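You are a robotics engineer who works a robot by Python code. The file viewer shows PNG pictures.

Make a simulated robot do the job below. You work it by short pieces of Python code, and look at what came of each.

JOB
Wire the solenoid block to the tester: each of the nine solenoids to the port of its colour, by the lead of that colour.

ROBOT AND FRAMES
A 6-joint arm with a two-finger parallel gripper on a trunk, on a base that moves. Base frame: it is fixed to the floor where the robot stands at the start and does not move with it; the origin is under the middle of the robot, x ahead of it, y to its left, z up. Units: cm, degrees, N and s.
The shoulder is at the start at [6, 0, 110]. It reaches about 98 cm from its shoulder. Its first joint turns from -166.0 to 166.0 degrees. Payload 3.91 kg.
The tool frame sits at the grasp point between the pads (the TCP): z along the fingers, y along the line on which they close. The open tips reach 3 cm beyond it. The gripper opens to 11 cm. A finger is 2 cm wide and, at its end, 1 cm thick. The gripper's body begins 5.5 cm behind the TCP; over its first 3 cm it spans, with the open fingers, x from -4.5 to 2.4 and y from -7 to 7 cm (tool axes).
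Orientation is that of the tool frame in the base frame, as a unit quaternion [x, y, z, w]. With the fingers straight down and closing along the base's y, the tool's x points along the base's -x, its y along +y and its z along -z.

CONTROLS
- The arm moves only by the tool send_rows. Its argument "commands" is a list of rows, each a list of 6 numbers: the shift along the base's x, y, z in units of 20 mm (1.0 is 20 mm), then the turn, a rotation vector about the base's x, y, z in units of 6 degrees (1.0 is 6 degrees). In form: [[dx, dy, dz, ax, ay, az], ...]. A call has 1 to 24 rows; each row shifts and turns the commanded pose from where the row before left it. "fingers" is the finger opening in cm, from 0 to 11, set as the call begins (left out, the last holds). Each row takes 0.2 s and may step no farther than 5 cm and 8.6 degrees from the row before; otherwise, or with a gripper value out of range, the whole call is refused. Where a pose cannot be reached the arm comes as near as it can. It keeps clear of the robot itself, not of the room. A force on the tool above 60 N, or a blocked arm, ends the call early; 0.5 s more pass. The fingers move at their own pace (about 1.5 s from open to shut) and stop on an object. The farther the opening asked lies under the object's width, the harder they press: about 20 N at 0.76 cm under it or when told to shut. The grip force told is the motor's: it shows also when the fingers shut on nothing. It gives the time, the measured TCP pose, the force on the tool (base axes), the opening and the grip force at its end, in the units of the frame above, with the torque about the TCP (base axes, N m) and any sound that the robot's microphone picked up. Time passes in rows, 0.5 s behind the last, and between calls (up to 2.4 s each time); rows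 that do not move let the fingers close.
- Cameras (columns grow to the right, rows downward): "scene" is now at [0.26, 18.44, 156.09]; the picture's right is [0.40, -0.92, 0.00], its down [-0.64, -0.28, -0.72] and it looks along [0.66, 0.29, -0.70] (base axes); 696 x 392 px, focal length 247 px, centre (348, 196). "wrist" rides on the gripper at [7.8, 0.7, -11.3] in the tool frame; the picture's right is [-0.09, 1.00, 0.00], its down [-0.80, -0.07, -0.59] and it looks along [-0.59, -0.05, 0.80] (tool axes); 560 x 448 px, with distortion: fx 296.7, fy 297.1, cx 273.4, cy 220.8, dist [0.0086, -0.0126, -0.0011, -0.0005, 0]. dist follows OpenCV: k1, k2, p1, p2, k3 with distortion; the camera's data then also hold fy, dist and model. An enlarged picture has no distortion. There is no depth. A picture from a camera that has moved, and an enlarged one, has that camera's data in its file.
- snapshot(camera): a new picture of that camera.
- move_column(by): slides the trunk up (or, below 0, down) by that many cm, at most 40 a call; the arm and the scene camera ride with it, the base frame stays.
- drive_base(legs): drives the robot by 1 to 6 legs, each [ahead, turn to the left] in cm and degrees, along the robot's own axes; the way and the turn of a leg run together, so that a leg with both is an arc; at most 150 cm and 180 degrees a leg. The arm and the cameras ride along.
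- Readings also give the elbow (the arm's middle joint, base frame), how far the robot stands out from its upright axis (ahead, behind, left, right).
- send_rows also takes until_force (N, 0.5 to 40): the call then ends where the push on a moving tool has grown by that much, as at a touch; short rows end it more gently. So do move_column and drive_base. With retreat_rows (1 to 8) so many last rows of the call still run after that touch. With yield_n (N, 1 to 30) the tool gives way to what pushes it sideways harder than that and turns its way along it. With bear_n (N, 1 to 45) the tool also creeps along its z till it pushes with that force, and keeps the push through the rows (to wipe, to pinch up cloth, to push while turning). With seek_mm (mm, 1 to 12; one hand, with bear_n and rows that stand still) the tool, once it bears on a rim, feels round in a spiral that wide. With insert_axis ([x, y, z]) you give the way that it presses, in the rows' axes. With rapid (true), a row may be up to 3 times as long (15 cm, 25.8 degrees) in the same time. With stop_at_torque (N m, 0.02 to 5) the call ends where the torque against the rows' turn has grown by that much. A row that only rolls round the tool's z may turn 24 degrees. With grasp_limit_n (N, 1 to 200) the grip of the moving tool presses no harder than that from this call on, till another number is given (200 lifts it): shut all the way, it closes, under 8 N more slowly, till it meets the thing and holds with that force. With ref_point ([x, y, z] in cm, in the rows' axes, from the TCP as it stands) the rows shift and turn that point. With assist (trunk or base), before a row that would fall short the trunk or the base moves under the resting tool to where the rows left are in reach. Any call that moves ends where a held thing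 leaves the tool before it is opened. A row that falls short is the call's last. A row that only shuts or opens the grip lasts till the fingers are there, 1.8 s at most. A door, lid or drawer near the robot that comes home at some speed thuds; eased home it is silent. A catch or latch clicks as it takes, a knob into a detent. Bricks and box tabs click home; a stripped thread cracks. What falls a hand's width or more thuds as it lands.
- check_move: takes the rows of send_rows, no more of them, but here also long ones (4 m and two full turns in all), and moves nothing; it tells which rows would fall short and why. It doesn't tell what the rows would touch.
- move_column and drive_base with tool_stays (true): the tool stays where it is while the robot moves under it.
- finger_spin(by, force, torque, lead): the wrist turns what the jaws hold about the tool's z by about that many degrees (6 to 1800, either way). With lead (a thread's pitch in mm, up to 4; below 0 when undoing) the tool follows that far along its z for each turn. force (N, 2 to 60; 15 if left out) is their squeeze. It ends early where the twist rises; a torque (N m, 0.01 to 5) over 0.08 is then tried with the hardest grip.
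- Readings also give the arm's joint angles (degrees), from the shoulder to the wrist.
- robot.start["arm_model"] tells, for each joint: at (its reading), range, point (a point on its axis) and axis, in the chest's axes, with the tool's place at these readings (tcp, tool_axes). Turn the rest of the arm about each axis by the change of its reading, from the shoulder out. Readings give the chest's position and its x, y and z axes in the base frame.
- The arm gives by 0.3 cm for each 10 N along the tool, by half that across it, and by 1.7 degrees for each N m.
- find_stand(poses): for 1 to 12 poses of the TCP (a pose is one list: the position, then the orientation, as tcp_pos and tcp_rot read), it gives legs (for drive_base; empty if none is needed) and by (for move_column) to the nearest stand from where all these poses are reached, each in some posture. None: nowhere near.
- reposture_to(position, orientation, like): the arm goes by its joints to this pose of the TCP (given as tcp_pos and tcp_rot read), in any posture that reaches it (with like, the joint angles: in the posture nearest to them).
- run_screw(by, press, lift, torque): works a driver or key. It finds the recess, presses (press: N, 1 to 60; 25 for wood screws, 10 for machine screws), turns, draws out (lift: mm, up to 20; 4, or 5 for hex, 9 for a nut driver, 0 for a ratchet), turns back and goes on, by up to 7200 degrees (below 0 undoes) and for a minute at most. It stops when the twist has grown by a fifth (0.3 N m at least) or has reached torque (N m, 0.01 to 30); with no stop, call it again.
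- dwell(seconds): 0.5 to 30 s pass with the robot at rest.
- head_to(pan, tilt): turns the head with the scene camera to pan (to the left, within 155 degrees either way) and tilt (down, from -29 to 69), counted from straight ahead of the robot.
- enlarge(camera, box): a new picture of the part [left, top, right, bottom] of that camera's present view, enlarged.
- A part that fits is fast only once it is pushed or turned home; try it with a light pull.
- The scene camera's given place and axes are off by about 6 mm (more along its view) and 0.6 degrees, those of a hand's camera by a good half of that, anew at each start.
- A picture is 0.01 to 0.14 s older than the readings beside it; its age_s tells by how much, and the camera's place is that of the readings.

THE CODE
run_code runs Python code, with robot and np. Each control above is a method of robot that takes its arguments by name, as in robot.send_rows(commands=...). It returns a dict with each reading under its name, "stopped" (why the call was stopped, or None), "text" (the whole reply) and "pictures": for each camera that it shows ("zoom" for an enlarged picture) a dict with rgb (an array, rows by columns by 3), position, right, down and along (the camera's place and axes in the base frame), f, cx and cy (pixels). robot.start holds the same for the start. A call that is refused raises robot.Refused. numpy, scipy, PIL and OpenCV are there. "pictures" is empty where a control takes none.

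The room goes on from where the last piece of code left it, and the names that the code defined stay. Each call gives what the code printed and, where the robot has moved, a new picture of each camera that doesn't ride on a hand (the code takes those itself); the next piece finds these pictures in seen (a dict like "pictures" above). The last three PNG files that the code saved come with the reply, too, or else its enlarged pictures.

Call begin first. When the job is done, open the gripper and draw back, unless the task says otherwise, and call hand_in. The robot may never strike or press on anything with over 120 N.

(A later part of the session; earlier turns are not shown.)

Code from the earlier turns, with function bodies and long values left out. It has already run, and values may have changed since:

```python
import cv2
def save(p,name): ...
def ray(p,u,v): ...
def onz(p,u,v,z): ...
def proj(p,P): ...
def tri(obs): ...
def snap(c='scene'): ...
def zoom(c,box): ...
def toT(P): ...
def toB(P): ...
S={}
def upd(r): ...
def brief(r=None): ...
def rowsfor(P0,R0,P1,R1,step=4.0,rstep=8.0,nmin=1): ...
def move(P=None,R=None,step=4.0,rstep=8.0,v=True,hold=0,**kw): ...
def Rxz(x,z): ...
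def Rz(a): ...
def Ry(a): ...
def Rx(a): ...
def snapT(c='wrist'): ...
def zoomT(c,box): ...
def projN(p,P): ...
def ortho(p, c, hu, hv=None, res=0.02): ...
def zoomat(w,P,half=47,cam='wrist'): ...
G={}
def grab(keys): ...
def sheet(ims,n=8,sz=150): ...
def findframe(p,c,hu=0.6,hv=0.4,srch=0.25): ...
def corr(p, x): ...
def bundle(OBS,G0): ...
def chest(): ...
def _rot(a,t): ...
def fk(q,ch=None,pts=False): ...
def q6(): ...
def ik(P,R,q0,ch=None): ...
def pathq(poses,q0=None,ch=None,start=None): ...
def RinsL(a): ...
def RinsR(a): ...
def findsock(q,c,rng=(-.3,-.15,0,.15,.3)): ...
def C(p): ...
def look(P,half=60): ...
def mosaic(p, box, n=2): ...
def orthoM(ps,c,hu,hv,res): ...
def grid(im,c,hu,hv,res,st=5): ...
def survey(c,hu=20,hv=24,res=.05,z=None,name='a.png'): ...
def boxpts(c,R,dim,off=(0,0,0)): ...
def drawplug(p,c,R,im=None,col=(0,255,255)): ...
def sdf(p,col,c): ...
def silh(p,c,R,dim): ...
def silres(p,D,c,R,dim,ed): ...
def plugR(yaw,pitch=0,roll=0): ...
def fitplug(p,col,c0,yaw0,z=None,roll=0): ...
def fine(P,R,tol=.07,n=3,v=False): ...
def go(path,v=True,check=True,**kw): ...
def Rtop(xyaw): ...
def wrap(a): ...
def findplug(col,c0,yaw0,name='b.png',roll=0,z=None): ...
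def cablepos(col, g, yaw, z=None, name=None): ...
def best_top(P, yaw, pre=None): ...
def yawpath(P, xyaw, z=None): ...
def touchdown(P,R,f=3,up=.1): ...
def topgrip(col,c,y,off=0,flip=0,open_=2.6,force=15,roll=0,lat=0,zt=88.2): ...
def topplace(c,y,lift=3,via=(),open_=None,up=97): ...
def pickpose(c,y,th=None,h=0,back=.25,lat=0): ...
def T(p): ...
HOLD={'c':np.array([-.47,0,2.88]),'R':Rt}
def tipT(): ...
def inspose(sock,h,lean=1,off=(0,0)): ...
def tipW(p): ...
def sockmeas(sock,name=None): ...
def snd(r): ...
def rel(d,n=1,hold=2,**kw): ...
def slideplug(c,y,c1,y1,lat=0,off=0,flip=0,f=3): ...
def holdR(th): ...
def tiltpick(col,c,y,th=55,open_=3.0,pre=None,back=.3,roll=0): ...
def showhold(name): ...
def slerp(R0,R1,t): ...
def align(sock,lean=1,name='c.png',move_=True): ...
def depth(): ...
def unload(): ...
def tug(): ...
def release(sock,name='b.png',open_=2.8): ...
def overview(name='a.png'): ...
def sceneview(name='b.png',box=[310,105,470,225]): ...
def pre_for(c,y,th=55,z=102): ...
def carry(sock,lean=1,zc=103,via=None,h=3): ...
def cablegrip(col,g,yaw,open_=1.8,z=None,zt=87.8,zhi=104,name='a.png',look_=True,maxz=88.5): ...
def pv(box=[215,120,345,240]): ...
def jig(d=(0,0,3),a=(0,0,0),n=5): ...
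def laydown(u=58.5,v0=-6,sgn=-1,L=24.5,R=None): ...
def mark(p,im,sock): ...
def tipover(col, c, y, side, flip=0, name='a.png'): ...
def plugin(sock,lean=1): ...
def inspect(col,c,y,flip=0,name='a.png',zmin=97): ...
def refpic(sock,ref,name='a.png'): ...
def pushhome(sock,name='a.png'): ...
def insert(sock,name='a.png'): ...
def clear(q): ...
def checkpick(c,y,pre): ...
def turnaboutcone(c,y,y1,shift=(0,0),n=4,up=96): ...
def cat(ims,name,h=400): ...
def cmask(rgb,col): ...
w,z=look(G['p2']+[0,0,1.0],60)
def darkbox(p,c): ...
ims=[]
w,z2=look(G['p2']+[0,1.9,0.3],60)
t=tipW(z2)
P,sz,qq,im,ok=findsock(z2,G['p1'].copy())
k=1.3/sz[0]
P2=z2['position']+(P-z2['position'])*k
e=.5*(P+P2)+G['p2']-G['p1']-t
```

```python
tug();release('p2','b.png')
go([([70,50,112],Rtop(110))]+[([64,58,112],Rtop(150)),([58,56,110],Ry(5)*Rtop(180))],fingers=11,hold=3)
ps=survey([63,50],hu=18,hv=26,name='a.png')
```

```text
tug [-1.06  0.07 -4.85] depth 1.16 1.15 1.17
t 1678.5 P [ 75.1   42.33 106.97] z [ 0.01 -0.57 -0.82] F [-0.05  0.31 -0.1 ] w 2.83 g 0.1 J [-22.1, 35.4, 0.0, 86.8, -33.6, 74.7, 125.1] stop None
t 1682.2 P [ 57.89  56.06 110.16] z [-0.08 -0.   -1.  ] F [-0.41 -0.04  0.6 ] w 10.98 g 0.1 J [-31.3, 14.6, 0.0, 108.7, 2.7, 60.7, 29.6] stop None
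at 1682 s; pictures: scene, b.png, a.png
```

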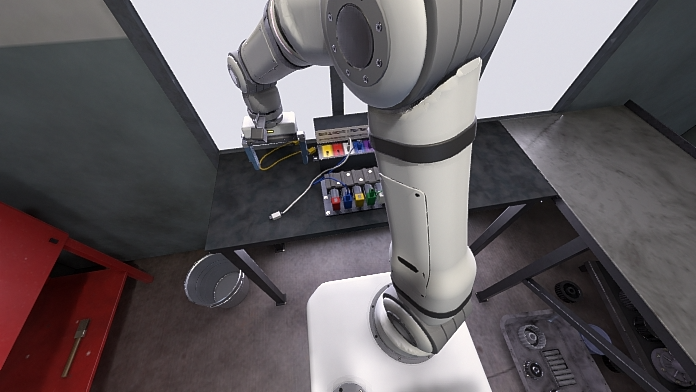

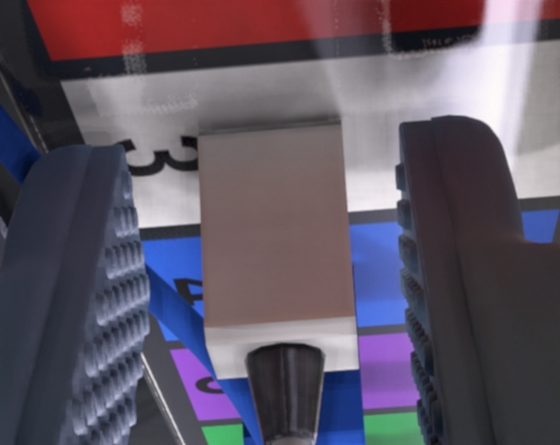

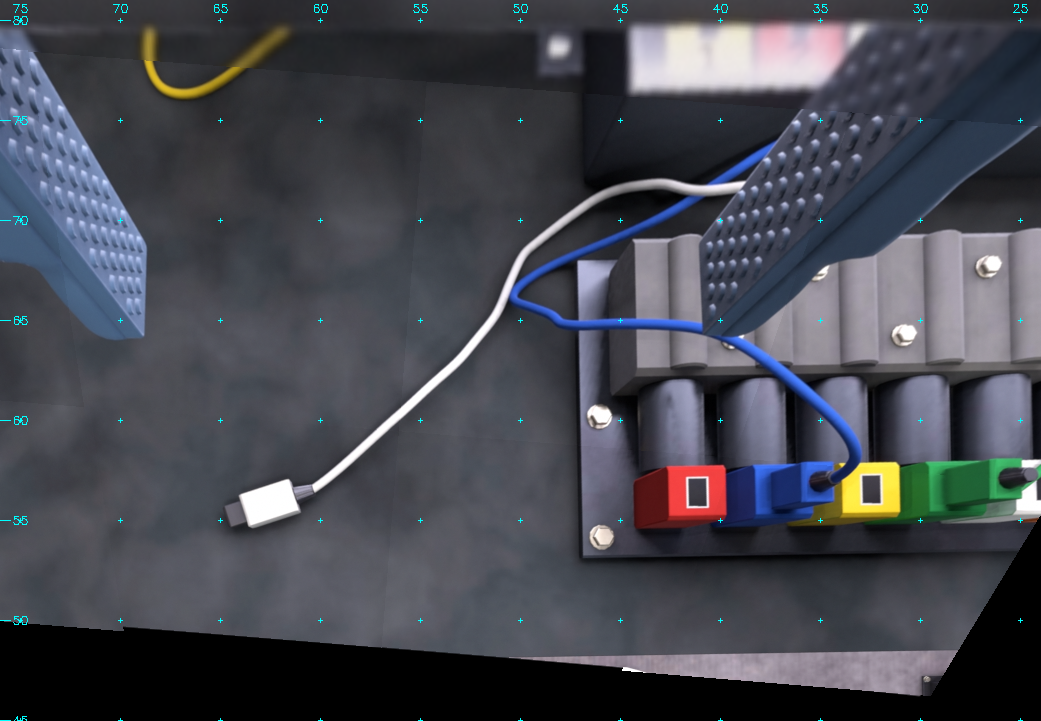

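```python
go([([57,30,112],Rtop(180))],fingers=11,hold=3)
w1,z1=look(G['s4']+[3,0,2],85);save(z1,'a.png')
go([([57,36,112],Rx(-20)*Rtop(120))],hold=3)
w2,z2=look(G['s4']+[2,0,2],85);save(z2,'b.png')
```

```text
t 1684.3 P [ 57.    29.98 111.8 ] z [-0.01  0.01 -1.  ] F [-0.99  0.15 -0.5 ] w 10.98 g 0.1 J [3.0, 1.5, 0.0, 122.6, 0.5, 56.4, -3.2] stop None
t 1686.6 P [ 57.04  35.98 112.2 ] z [ 0.   -0.35 -0.94] F [-0.41 -0.04 -0.7 ] w 10.98 g 0.0 J [-16.9, 4.3, 0.0, 120.9, -22.1, 62.8, 88.7] stop None
at 1687 s; pictures: scene, a.png, b.png
```

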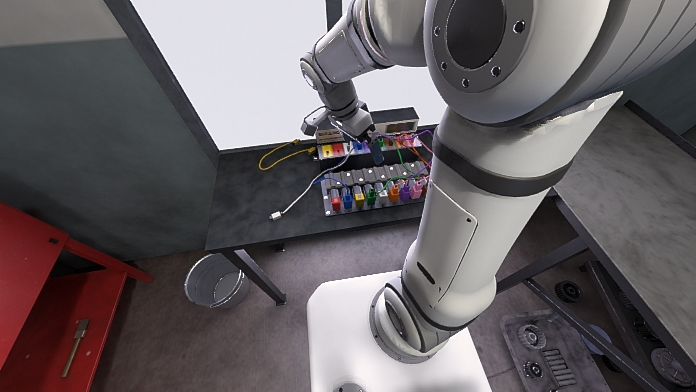

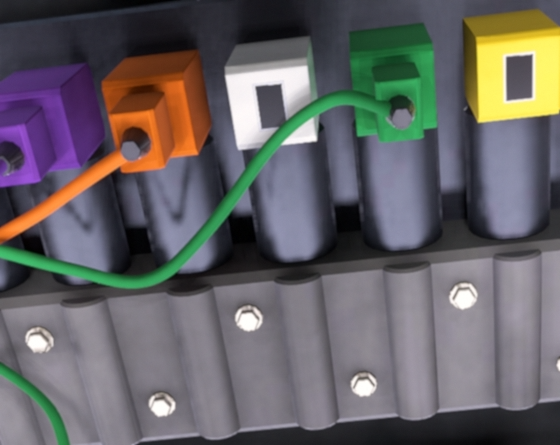

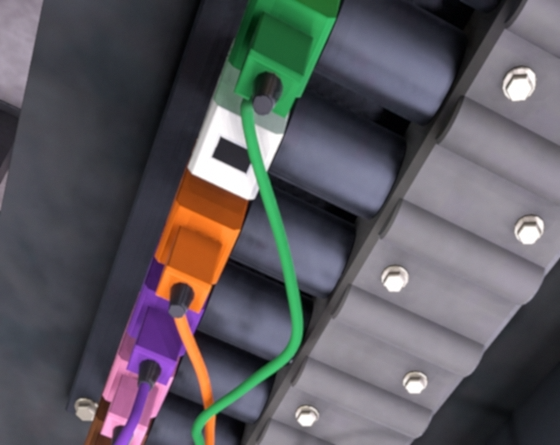

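```python
def dens(pl,n=20): return np.concatenate([np.linspace(a,b,n,endpoint=False) for a,b in zip(pl[:-1],pl[1:])]+[[pl[-1]]])
def match(pa,A,pb,B):
    B=dens(np.array(B,float));out=[]
    for a in A:
        o1=np.array(pa['position']);d1=ray(pa,*a);d1=d1[-1] if isinstance(d1,tuple) else d1;best=None
        for b in B:
            o2=np.array(pb['position']);d2=ray(pb,*b);d2=d2[-1] if isinstance(d2,tuple) else d2
            t=np.linalg.lstsq(np.c_[d1,-d2],o2-o1,rcond=None)[0];p1=o1+d1*t[0];p2=o2+d2*t[1];e=np.linalg.norm(p1-p2)
            if best is None or e<best[0]:best=(e,(p1+p2)/2)
        print(a,best[1],round(best[0],2));out.append(best[1])
    return np.array(out)
gp=match(z1,[(385,105),(345,97),(310,110),(280,135),(240,190),(190,255),(150,283),(100,278)],z2,[(255,95),(248,112),(251,140),(262,180),(283,240),(297,320),(285,358),(240,387),(200,420)])
print(G['s3'],G['s4'])
```

```text
(385, 105) [55.8  31.44 93.7 ] 0.0
(345, 97) [55.9  30.33 91.57] 0.0
(310, 110) [56.31 29.22 90.79] 0.01
(280, 135) [57.   28.2  90.57] 0.01
(240, 190) [58.43 26.74 90.89] 0.0
(190, 255) [59.98 24.98 91.96] 0.04
(150, 283) [60.32 23.82 93.18] 0.06
(100, 278) [60.96 21.51 90.39] 0.09
[56.04 31.81 90.4 ] [56.1  28.01 90.4 ]
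at 1687 s; pictures: none, as the robot has not moved
```

```python
R=Rtop(133)
go([([59.3,25.9,106],R),([59.3,25.9,99],R)],fingers=2.2,hold=4,until_force=3)
w3,z3=look([59.3,25.9,91.4],90)
im=z3['rgb'].copy()
for p in gp: cv2.circle(im,tuple(projN(z3,p).astype(int).tolist()),4,(255,0,255),1)
for s_ in(-1,1):
    q=np.array([[59.3,25.9,90.6]])+R.apply([[1,1.1*s_,0],[-1,1.1*s_,0],[-1,2.1*s_,0],[1,2.1*s_,0]])
    cv2.polylines(im,[projN(z3,q).astype(np.int32)],True,(255,255,0),1)
save(im,'a.png')
```

```text
t 1695.2 P [59.17 26.05 98.99] z [-0.  0. -1.] F [-1.12 -0.74  0.4 ] w 2.19 g 0.2 J [8.5, 16.9, 0.0, 127.0, 0.3, 36.2, 38.0] stop None
at 1695 s; pictures: scene, a.png
```

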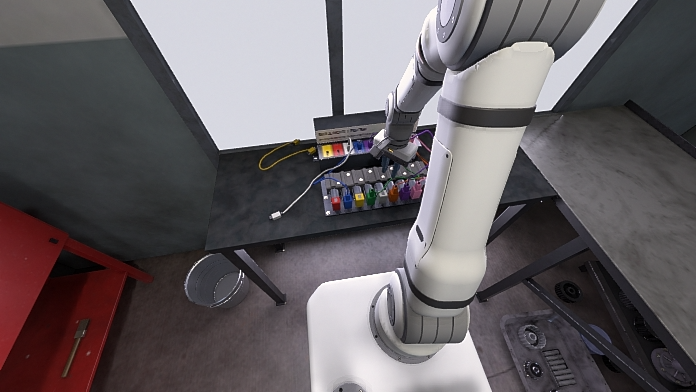

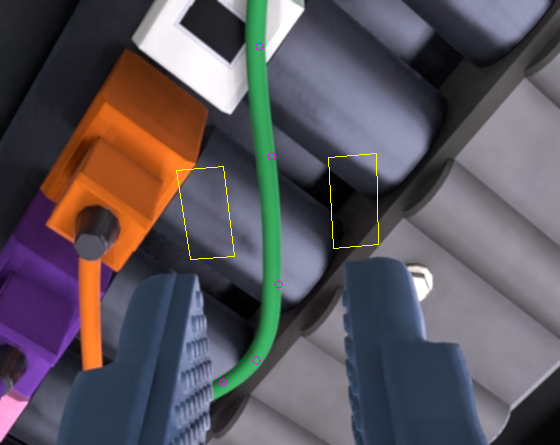

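```python
R=Rtop(133)
go([([59.2,25.8,96],R)],fingers=1.8,hold=1,until_force=3,v=False)
go([([59.2,25.8,93.5],R)],step=.4,until_force=3)
move(fingers=0,hold=5,grasp_limit_n=200)
i1=look([59.3,25.9,91.4],100)[1]['rgb']
if S['r']['width']>.12:
    go([([59.8,26.3,97.5],R),([62,29,98],Rtop(155)),([63.5,31.5,97],Rtop(180))],step=1,rstep=5,until_force=4)
i2=look([60,30,92],130)[1]['rgb']
cat([i1,i2],'a.png',448)
```

```text
t 1699.0 P [59.22 25.74 93.37] z [-0. -0. -1.] F [-0.05  0.31  0.  ] w 1.78 g 0.0 J [8.6, 24.1, 0.0, 128.4, -0.3, 27.7, 38.8] stop None
t 1700.5 P [59.2  25.89 93.36] z [-0. -0. -1.] F [-0.36 -0.35  0.1 ] w 0.31 g 19.7 J [8.4, 24.1, 0.0, 128.4, -0.3, 27.6, 38.9] stop None
t 1705.4 P [63.64 31.44 97.02] z [ 0.  0. -1.] F [0.32 0.76 0.2 ] w 0.31 g 20.2 J [0.6, 23.2, 0.0, 120.8, 0.4, 36.1, -1.0] stop None
at 1705 s; pictures: scene, a.png
```

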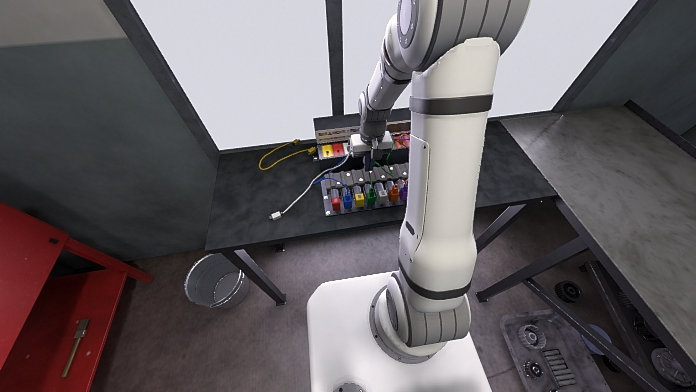

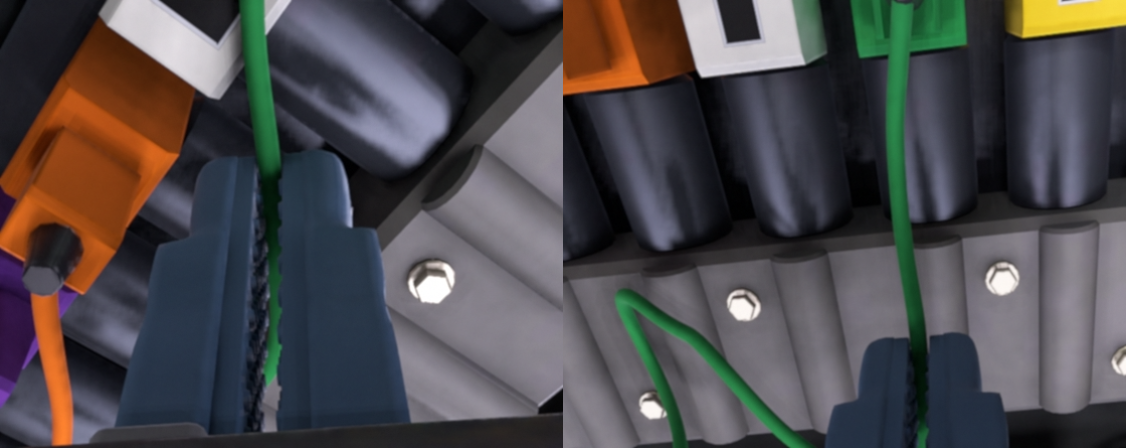

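```python
R=Rtop(180)
go([([63.3,32.5,94.2],R)],step=.5,until_force=3)
rel([0,0,0],1,4,fingers=1.8)
go([([63.3,32.5,99],R),([60,31,108],R)],step=2,v=False)
go([([57,30,112],R)],fingers=11,hold=3)
w1,z1=look(G['s4']+[4,0,2],120);save(z1,'a.png')
```

```text
t 1707.3 P [63.11 32.44 94.37] z [ 0.  0. -1.] F [-0.99 -0.56  0.7 ] w 0.31 g 19.5 J [-0.7, 26.0, 0.0, 122.2, 0.4, 31.8, 0.4] stop None
t 1712.0 P [ 57.11  30.1  112.06] z [ 0.01  0.   -1.  ] F [ 0.85 -0.43  1.  ] w 10.97 g 0.1 J [2.9, 1.1, 0.0, 122.6, 0.3, 56.0, -3.3] stop None
at 1712 s; pictures: scene, a.png
```

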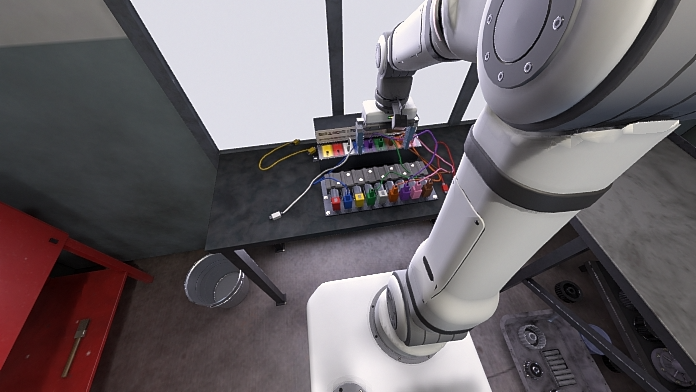

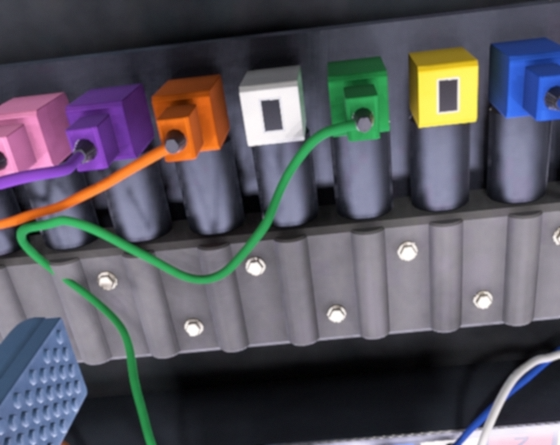

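```python
c,y,roll=inspect('white',np.array([55.8,62.5]),108,flip=0,zmin=108)
print(checkpick(c,y,pre_for(c,y)))
```

```text
white roll 0 [56.04 62.08 85.72] 108.3 fits [np.float64(0.037), np.float64(0.085)]
pick [-16.21  47.13 119.41  78.7   56.59  16.16] margins [126.7   70.87  25.24  85.3   56.91  63.08] {'deck': 12.1, 'panel': 17.3, 'block': 6.3, 'window': 25.5}
True
at 1716 s; pictures: scene, a.png
```

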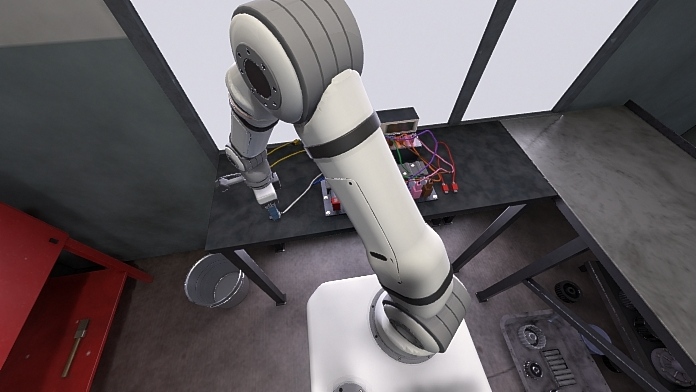

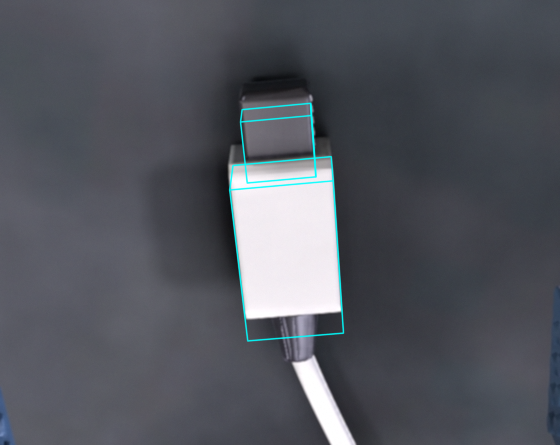

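```python
c=c+plugR(y).apply([.3,0,0])
tiltpick('white',c,y,open_=3.0,pre=[(S['P']+[0,0,3],S['R'])],back=.3)
```

```text
white plug [55.94 62.35 85.72] 109.1 fit 0.041
white plug [55.98 62.61 85.72] 107.4 fit 0.05
STOP: stopped in row 5: the force on the tool changed by as much as was asked; the commanded pose now lies on the ro
touch 87.53
corner z 85.11081744698184
in tool [ 0.02 -0.19  3.41] along 0.92 hold [-0.08  0.04  3.42]
t 1723.8 P [56.89 60.22 87.62] z [-0.24  0.78 -0.57] F [ 0.93 -0.54  0.  ] w 1.49 g 19.8 J [-16.3, 47.1, 0.0, 119.6, 79.9, 56.4, 16.0] stop None
at 1725 s; pictures: scene, a.png, b.png
```

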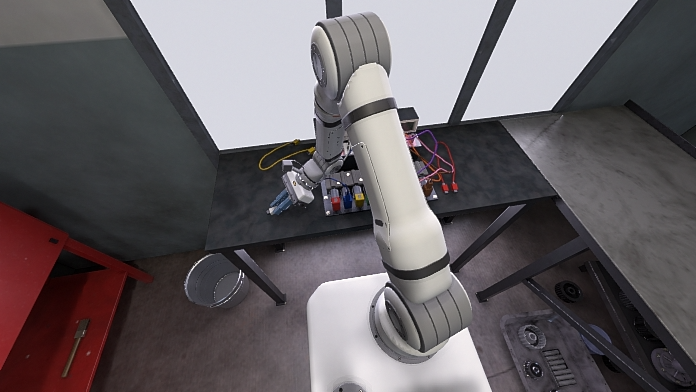

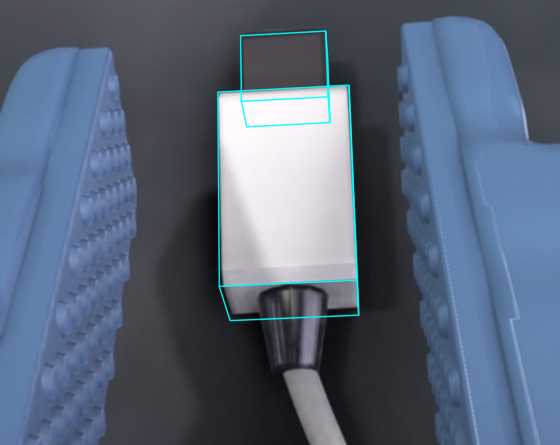

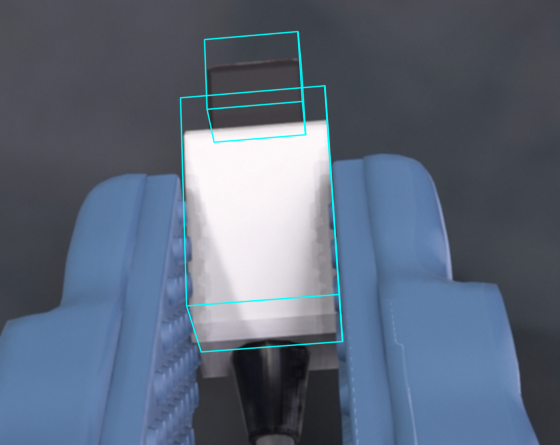

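```python
def sethold(al,n0=.51,th=55):
    d=holdR(th).apply([1,0,0]);n=holdR(th).apply([0,0,1]);HOLD['c']=np.array([-1,.04,3])+d*(al-.05)+n*n0
sethold(.47);showhold('a.png');print(HOLD['c'])
```

```text
[-0.34  0.04  3.05]
at 1725 s; pictures: a.png
```

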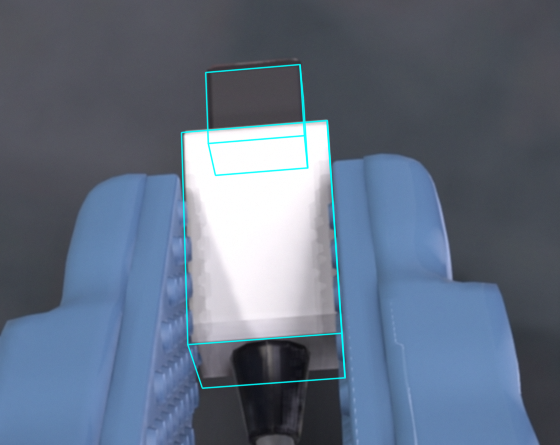

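```python
go([([58,59,98],slerp(S['R'],Rtop(100),.5)),([60,55,112],Rtop(95)),([62,44,124],Rtop(90)),([60,31,122],Rtop(90))],step=2.5,rstep=6,hold=1)
Pi,Ri=inspose('s4',6.5,1)
go([(np.r_[Pi[:2],112],Ri)],step=2,rstep=6,v=False);go([(Pi,Ri)],step=1.5,until_force=4)
w=C(snapT());save(mark(w,w['rgb'].copy(),'s4'),'a.png')
save(zoomT('scene',[290,110,440,230]),'b.png')
```

```text
t 1730.4 P [ 60.06  31.   122.  ] z [-0.  0. -1.] F [0.64 0.21 0.2 ] w 1.49 g 20.0 J [1.2, 0.4, 0.0, 107.0, 0.1, 72.8, 88.7] stop None
t 1736.6 P [ 56.02  29.99 101.49] z [ 0.01 -0.58 -0.82] F [0.54 0.22 0.6 ] w 1.49 g 20.4 J [-15.4, 15.9, 0.0, 131.7, -44.8, 52.2, 139.0] stop None
at 1737 s; pictures: scene, a.png, b.png
```

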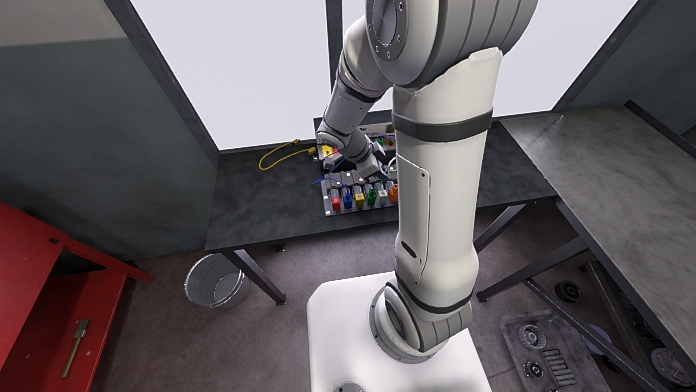

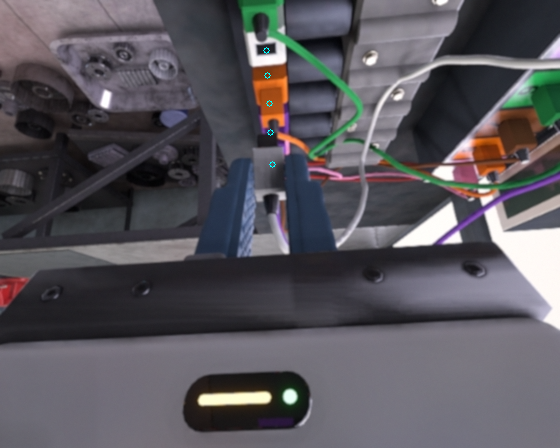

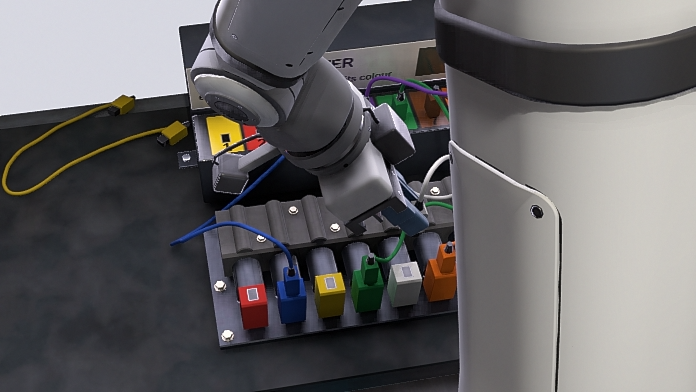

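```python
w,z=look(G['s4'],47)
Pd,szd,im=darkbox(z,G['s4']);print('dark',Pd-G['s4'],szd,'tip cam - reading',tipW(z)-(S['P']+S['R'].apply(tipT())),'tip-sock',tipW(z)-Pd);save(cv2.resize(im,None,fx=2,fy=2),'c.png')
go([inspose('s4',1.0,1,(.1,-.13))],step=.6,until_force=3)
z=refpic('s4',['s3'],'a.png')
```

```text
dark [-0.03  0.09  0.  ] (np.float32(1.2253634), np.float32(0.78726536)) tip cam - reading [-0.17  0.21 -0.06] tip-sock [-0.16  0.06  6.48]
t 1739.2 P [56.14 29.91 95.88] z [ 0.01 -0.57 -0.82] F [ 0.74  0.9  -0.7 ] w 1.49 g 20.1 J [-15.2, 23.2, 0.0, 133.2, -50.6, 45.9, 147.2] stop None
model sock - tip [ 0.23 -0.01 -1.  ]
at 1739 s; pictures: scene, c.png, a.png
```

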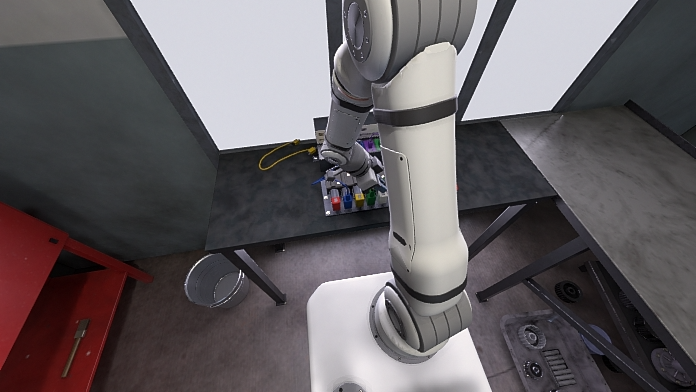

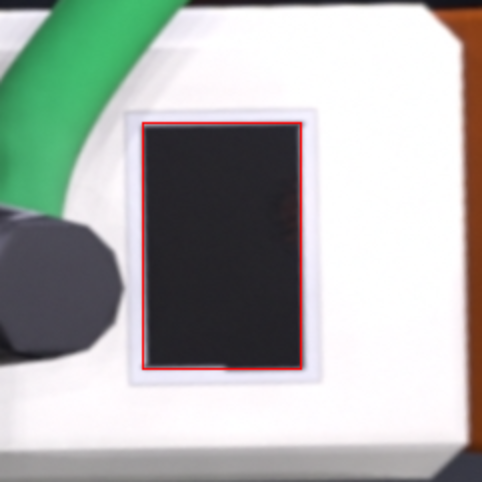

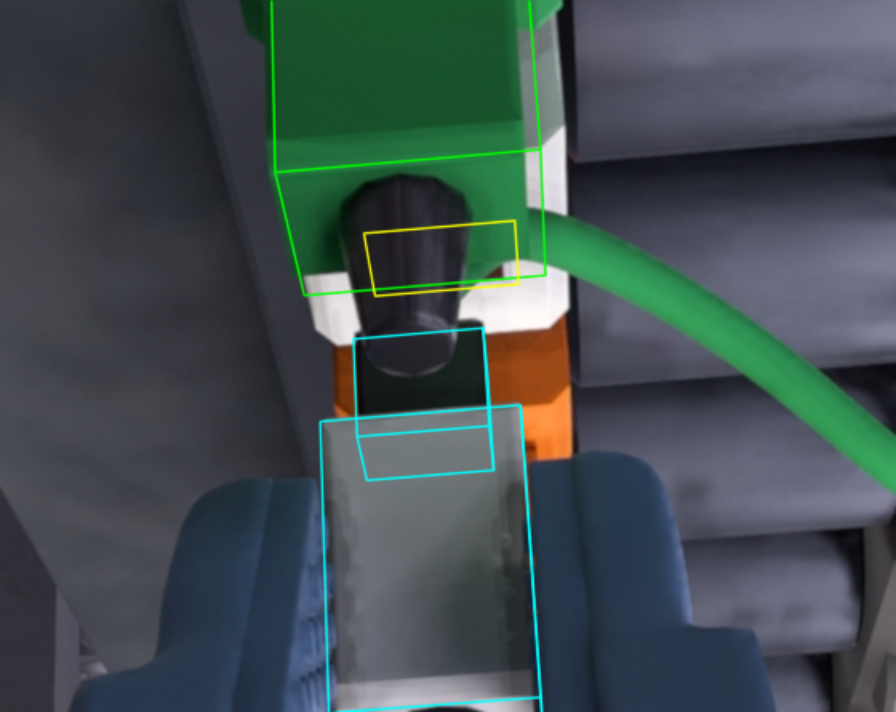

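```python
rel([.14,.04,0],1,2)
z=refpic('s4',['s3'],'c.png')
S['h']=.92;S['zdeck']=S['P'][2]-.92
print(insert('s4'),depth())
```

```text
model sock - tip [-0.02 -0.01 -1.02]
first stop depth 0.3 [ 0.23  0.17 -0.6 ] True
push travel 0.76 [-1.63 -0.06  0.1 ] True []
push travel 0.76 [-0.26 -0.37  0.  ] True []
True 1.0600000000000023
at 1747 s; pictures: scene, c.png, a.png
```

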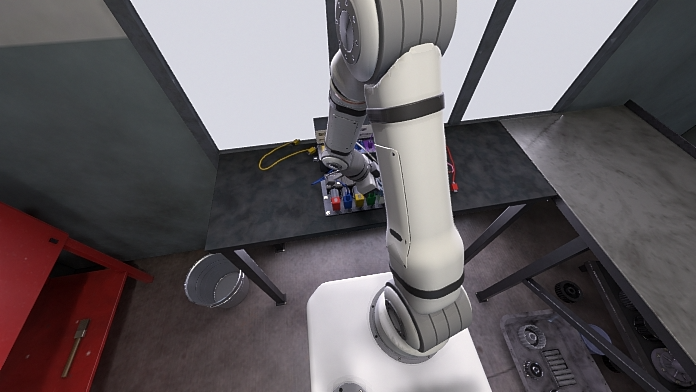

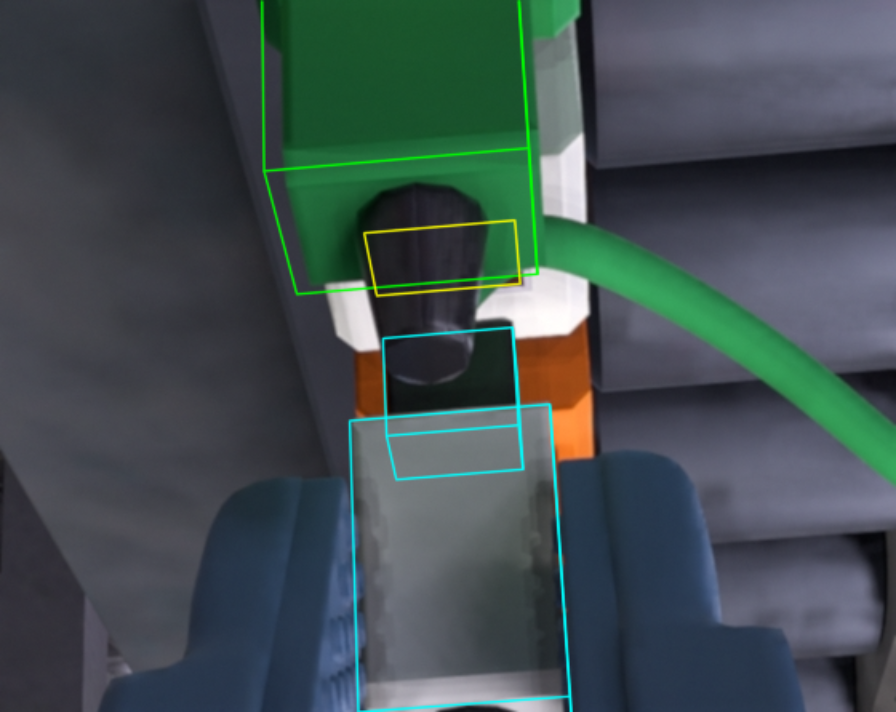

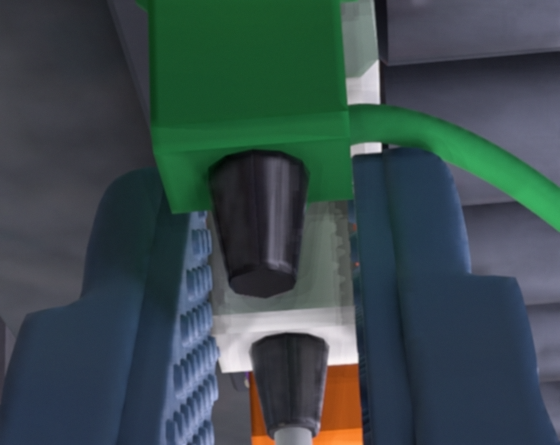

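```python
tug();release('s4','b.png')
go([([56,36,114],Rtop(110)),([56,32,114],Rtop(180))],hold=1,v=False)
go([([56,30,112],Rtop(180))],fingers=11,hold=4)
w1,z1=look(G['s4']+[4,2,2],130);save(z1,'a.png')
```

```text
tug [-0.92 -2.52 -2.55] depth 1.06 1.06 1.07
t 1755.4 P [ 55.95  34.5  105.51] z [ 0.01 -0.57 -0.82] F [ 0.09 -0.72 -0.1 ] w 2.8 g 0.1 J [-21.7, 12.4, 0.0, 127.5, -38.1, 60.1, 136.0] stop None
t 1759.9 P [ 55.81  30.02 111.99] z [ 0.01  0.   -1.  ] F [-0.62 -0.11 -0.4 ] w 10.99 g 0.0 J [2.9, -0.3, 0.0, 124.3, 0.2, 55.7, -3.3] stop None
at 1760 s; pictures: scene, b.png, a.png
```

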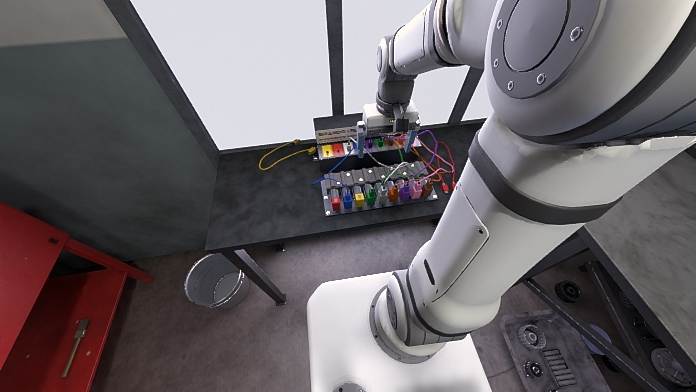

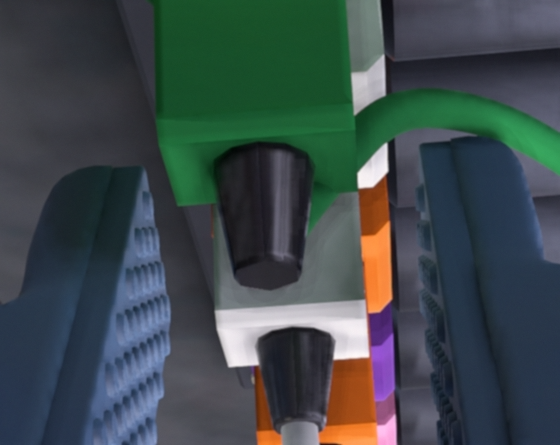

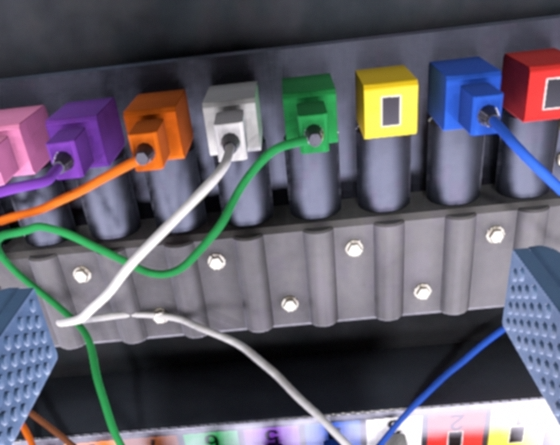

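```python
go([([58,15,116],Rtop(180)),([64,0,113],Ry(5)*Rtop(180))],fingers=11,hold=3)
ps=survey([67,2],hu=19,hv=20,res=.04,name='a.png')
save(zoomT('wrist',[100,0,440,250]),'b.png')
```

```text
t 1762.6 P [ 64.25   0.17 112.87] z [-0.09 -0.   -1.  ] F [ 0.35 -0.36 -0.6 ] w 10.99 g 0.1 J [34.2, 25.6, 0.0, 87.5, -3.3, 71.0, -33.1] stop None
at 1763 s; pictures: scene, a.png, b.png
```

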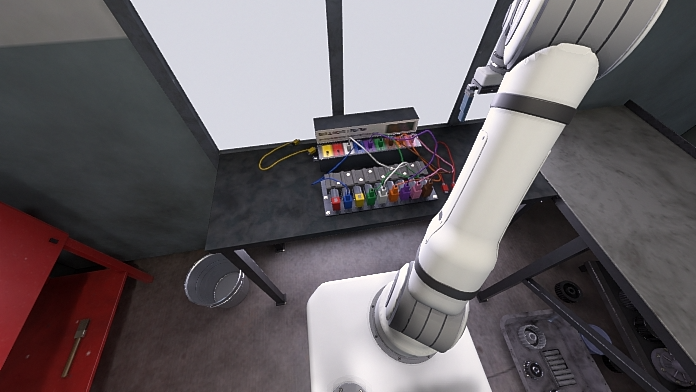

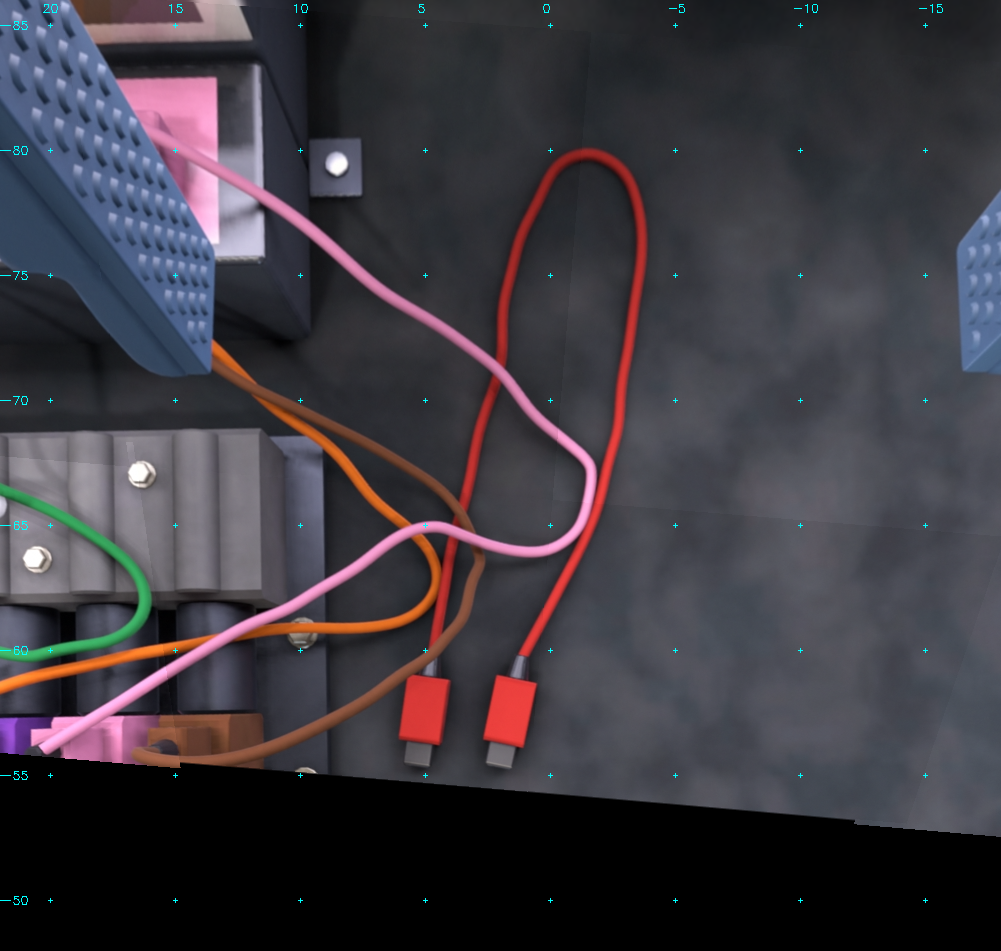

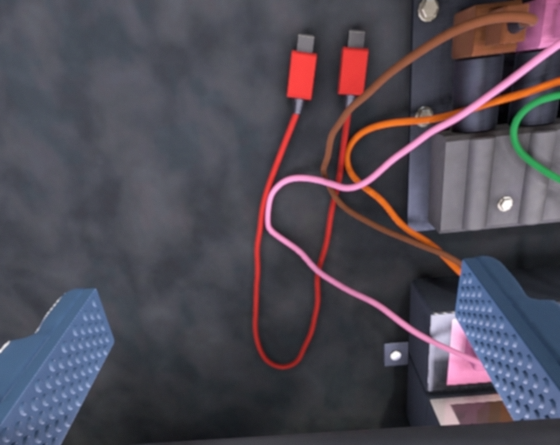

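```python
cablegrip('red',(77.0,-3.65),180,open_=1.8,zhi=106)
print(S['r']['width'])
```

```text
red cable [77.   -3.64 85.4 ] 182.1 [-0.08 -0.01 -0.02]
STOP: stopped in row 7: the force on the tool changed by as much as was asked; the commanded pose now lies on the ro
t 1768.3 P [77.11 -3.62 88.12] z [-0. -0. -1.] F [-0.68  1.52  1.4 ] w 1.83 g 0.1 J [31.5, 57.9, 0.0, 69.5, -0.1, 52.5, -31.5] stop stopped in row 7: the force on the tool changed by as much as was asked; the commanded pose now lies on the row's line, as far along as the tool got
t 1770.0 P [76.99 -3.55 87.95] z [-0. -0. -1.] F [-0.97  0.25  0.8 ] w 0.32 g 20.0 J [31.5, 57.8, 0.0, 69.7, -0.1, 52.4, -31.5] stop None
0.32
at 1770 s; pictures: scene, a.png, b.png
```

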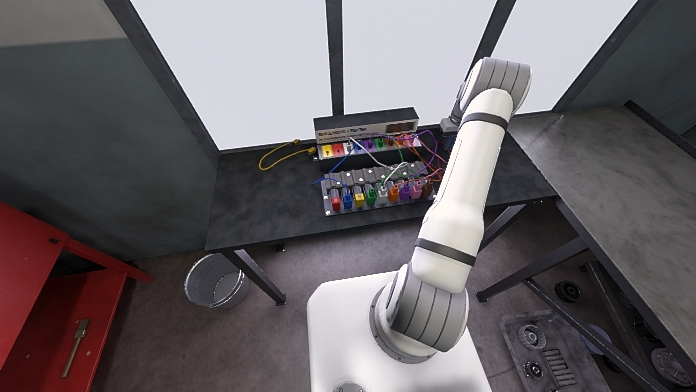

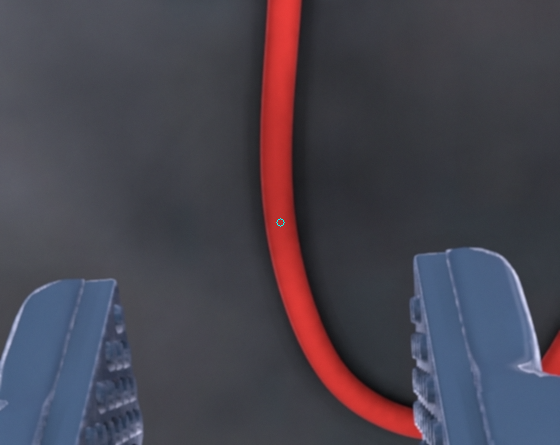

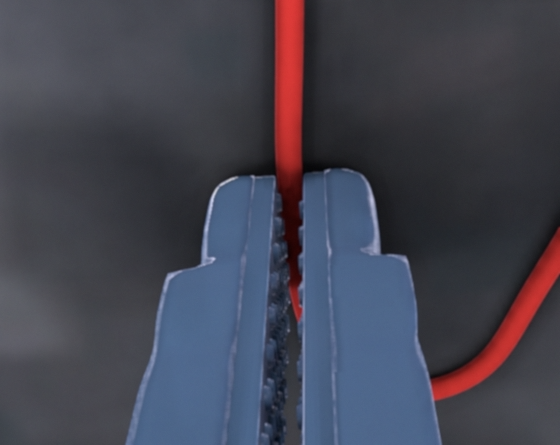

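```python
go([([77,-4,89.3],Rtop(180)),([75,-14,89.5],Rtop(160)),([68,-25,89.5],Rtop(130))],step=1.5,rstep=5,until_force=4)
i1=zoomT('scene',[400,110,540,230]);save(i1,'a.png');save(snapT(),'b.png')
```

```text
t 1780.2 P [ 67.86 -25.05  89.6 ] z [ 0.  0. -1.] F [ 0.28 -0.14 -0.3 ] w 0.32 g 20.0 J [49.5, 70.0, 0.0, 41.3, 0.3, 68.5, 0.1] stop None
at 1780 s; pictures: scene, a.png, b.png
```

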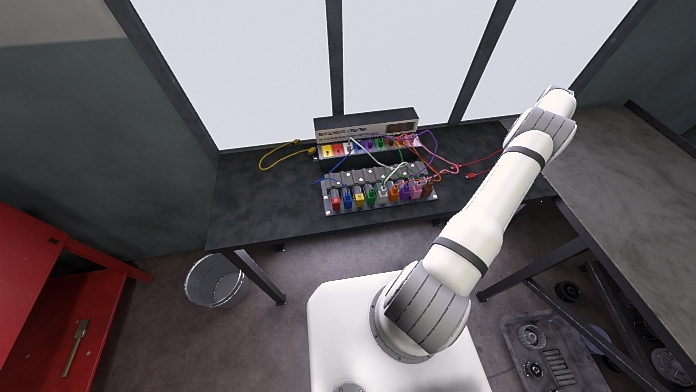

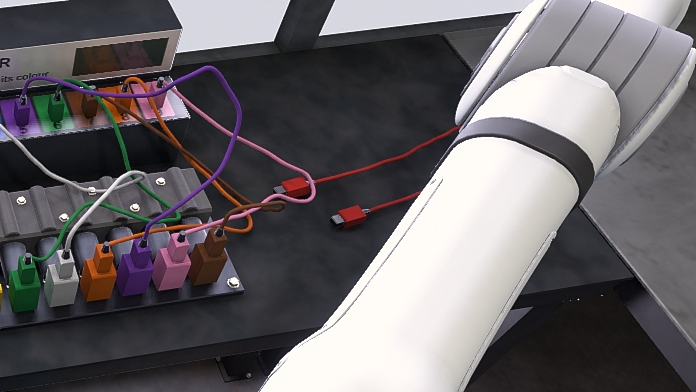

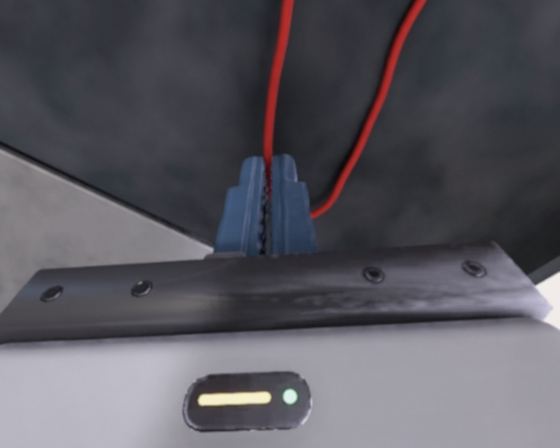

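```python
go([([65,-25,98],Rtop(130)),([60,-22,110],Rtop(130))],step=1.5,rstep=5,until_force=4)
i1=zoomT('scene',[400,110,540,230])['rgb']
go([([58,-14,124],Rtop(150))],step=1.5,rstep=5,until_force=4,hold=2)
i2=zoomT('scene',[400,90,560,230])['rgb'];cat([i1,i2],'a.png')
```

```text
t 1790.0 P [ 60.26 -21.94 109.85] z [ 0. -0. -1.] F [ 0.32  1.47 -0.2 ] w 0.28 g 20.4 J [52.9, 44.3, 0.0, 60.1, 0.2, 75.4, -3.2] stop None
t 1797.3 P [ 57.93 -14.02 124.15] z [ 0.   -0.01 -1.  ] F [ 0.17  0.48 -0.2 ] w 0.28 g 20.0 J [50.0, 28.7, 0.0, 64.9, 0.0, 85.9, -19.4] stop None
at 1797 s; pictures: scene, a.png
```

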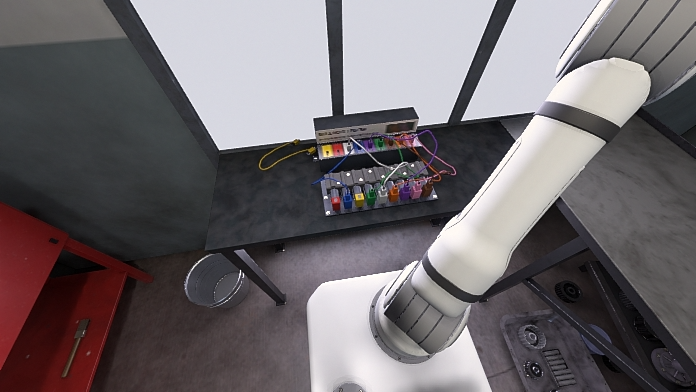

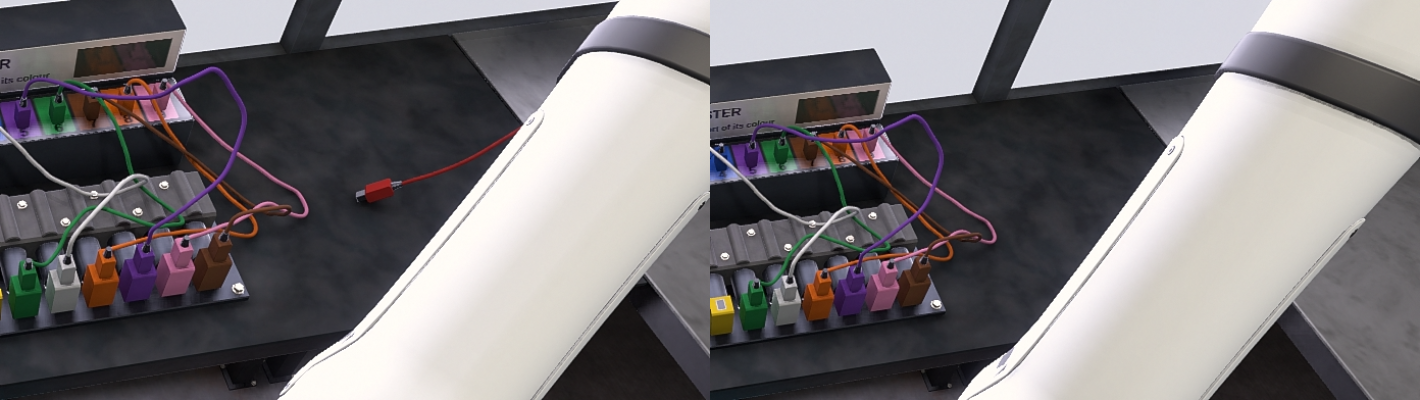

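```python
go([([56,-10,138],Rtop(150)),([55,10,138],Rtop(170)),([55,34,138],Rtop(190)),([55,58,138],Rtop(210)),([57,70,134],Rtop(220)),([57,72,126],Rtop(220))],step=2,rstep=5,hold=4)
s=zoomT('scene',[130,40,330,240]);save(s,'a.png');save(snapT(),'b.png')
```

```text
t 1811.4 P [ 57.13  71.99 125.92] z [-0. -0. -1.] F [-0.79  0.12 -0.4 ] w 0.28 g 20.3 J [-47.2, 20.9, 0.0, 74.2, -0.1, 85.1, 6.7] stop None
at 1812 s; pictures: scene, a.png, b.png
```

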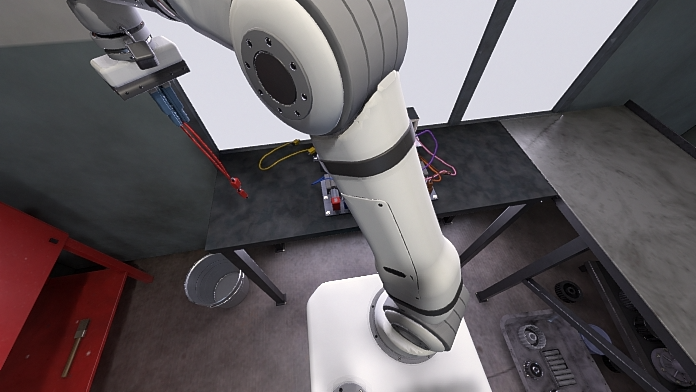

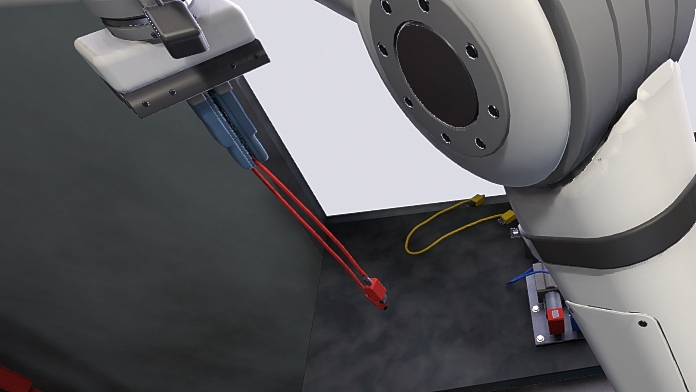

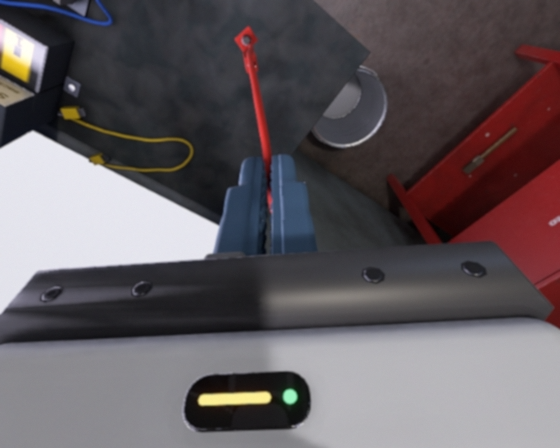

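```python
def hang(p,uv):
    o,d=ray(p,*uv);t=((S['P'][:2]-o[:2])@d[:2])/(d[:2]@d[:2]);q=o+d*t;return q
print(hang(s,(386,309)),hang(s,(374,290)))
w,z=look(S['P']-[0,0,28],30);save(z,'b.png')
save(zoomT('scene',[220,165,265,210]),'a.png')
```

```text
[59.41 67.1  94.27] [59.37 67.22 99.14]
at 1814 s; pictures: b.png, a.png
```

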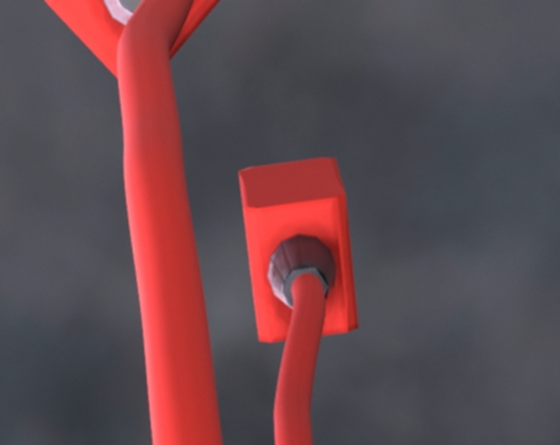

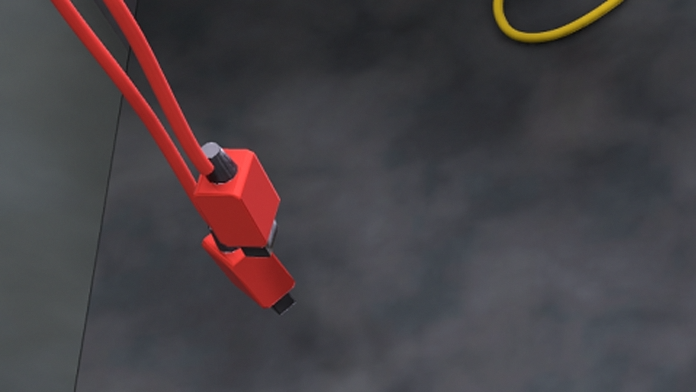

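```python
R=Rtop(220)
go([([55,77,122],R)],step=1,v=False);upd(robot.dwell(seconds=4))
s=zoomT('scene',[170,130,330,240]);i0=s['rgb']
m=cmask(i0,'red');m[:,470:]=0;ys,xs=np.nonzero(m);k=np.argmax(ys);print(xs[k],ys[k],hang(s,(xs[k],ys[k])),S['P'])
save(i0,'a.png');w,z=look(S['P']-[0,0,28],40);save(z,'b.png')
```

```text
234 305 [55.49 76.1  93.05] [ 54.89  76.92 122.06]
at 1821 s; pictures: scene, a.png, b.png
```

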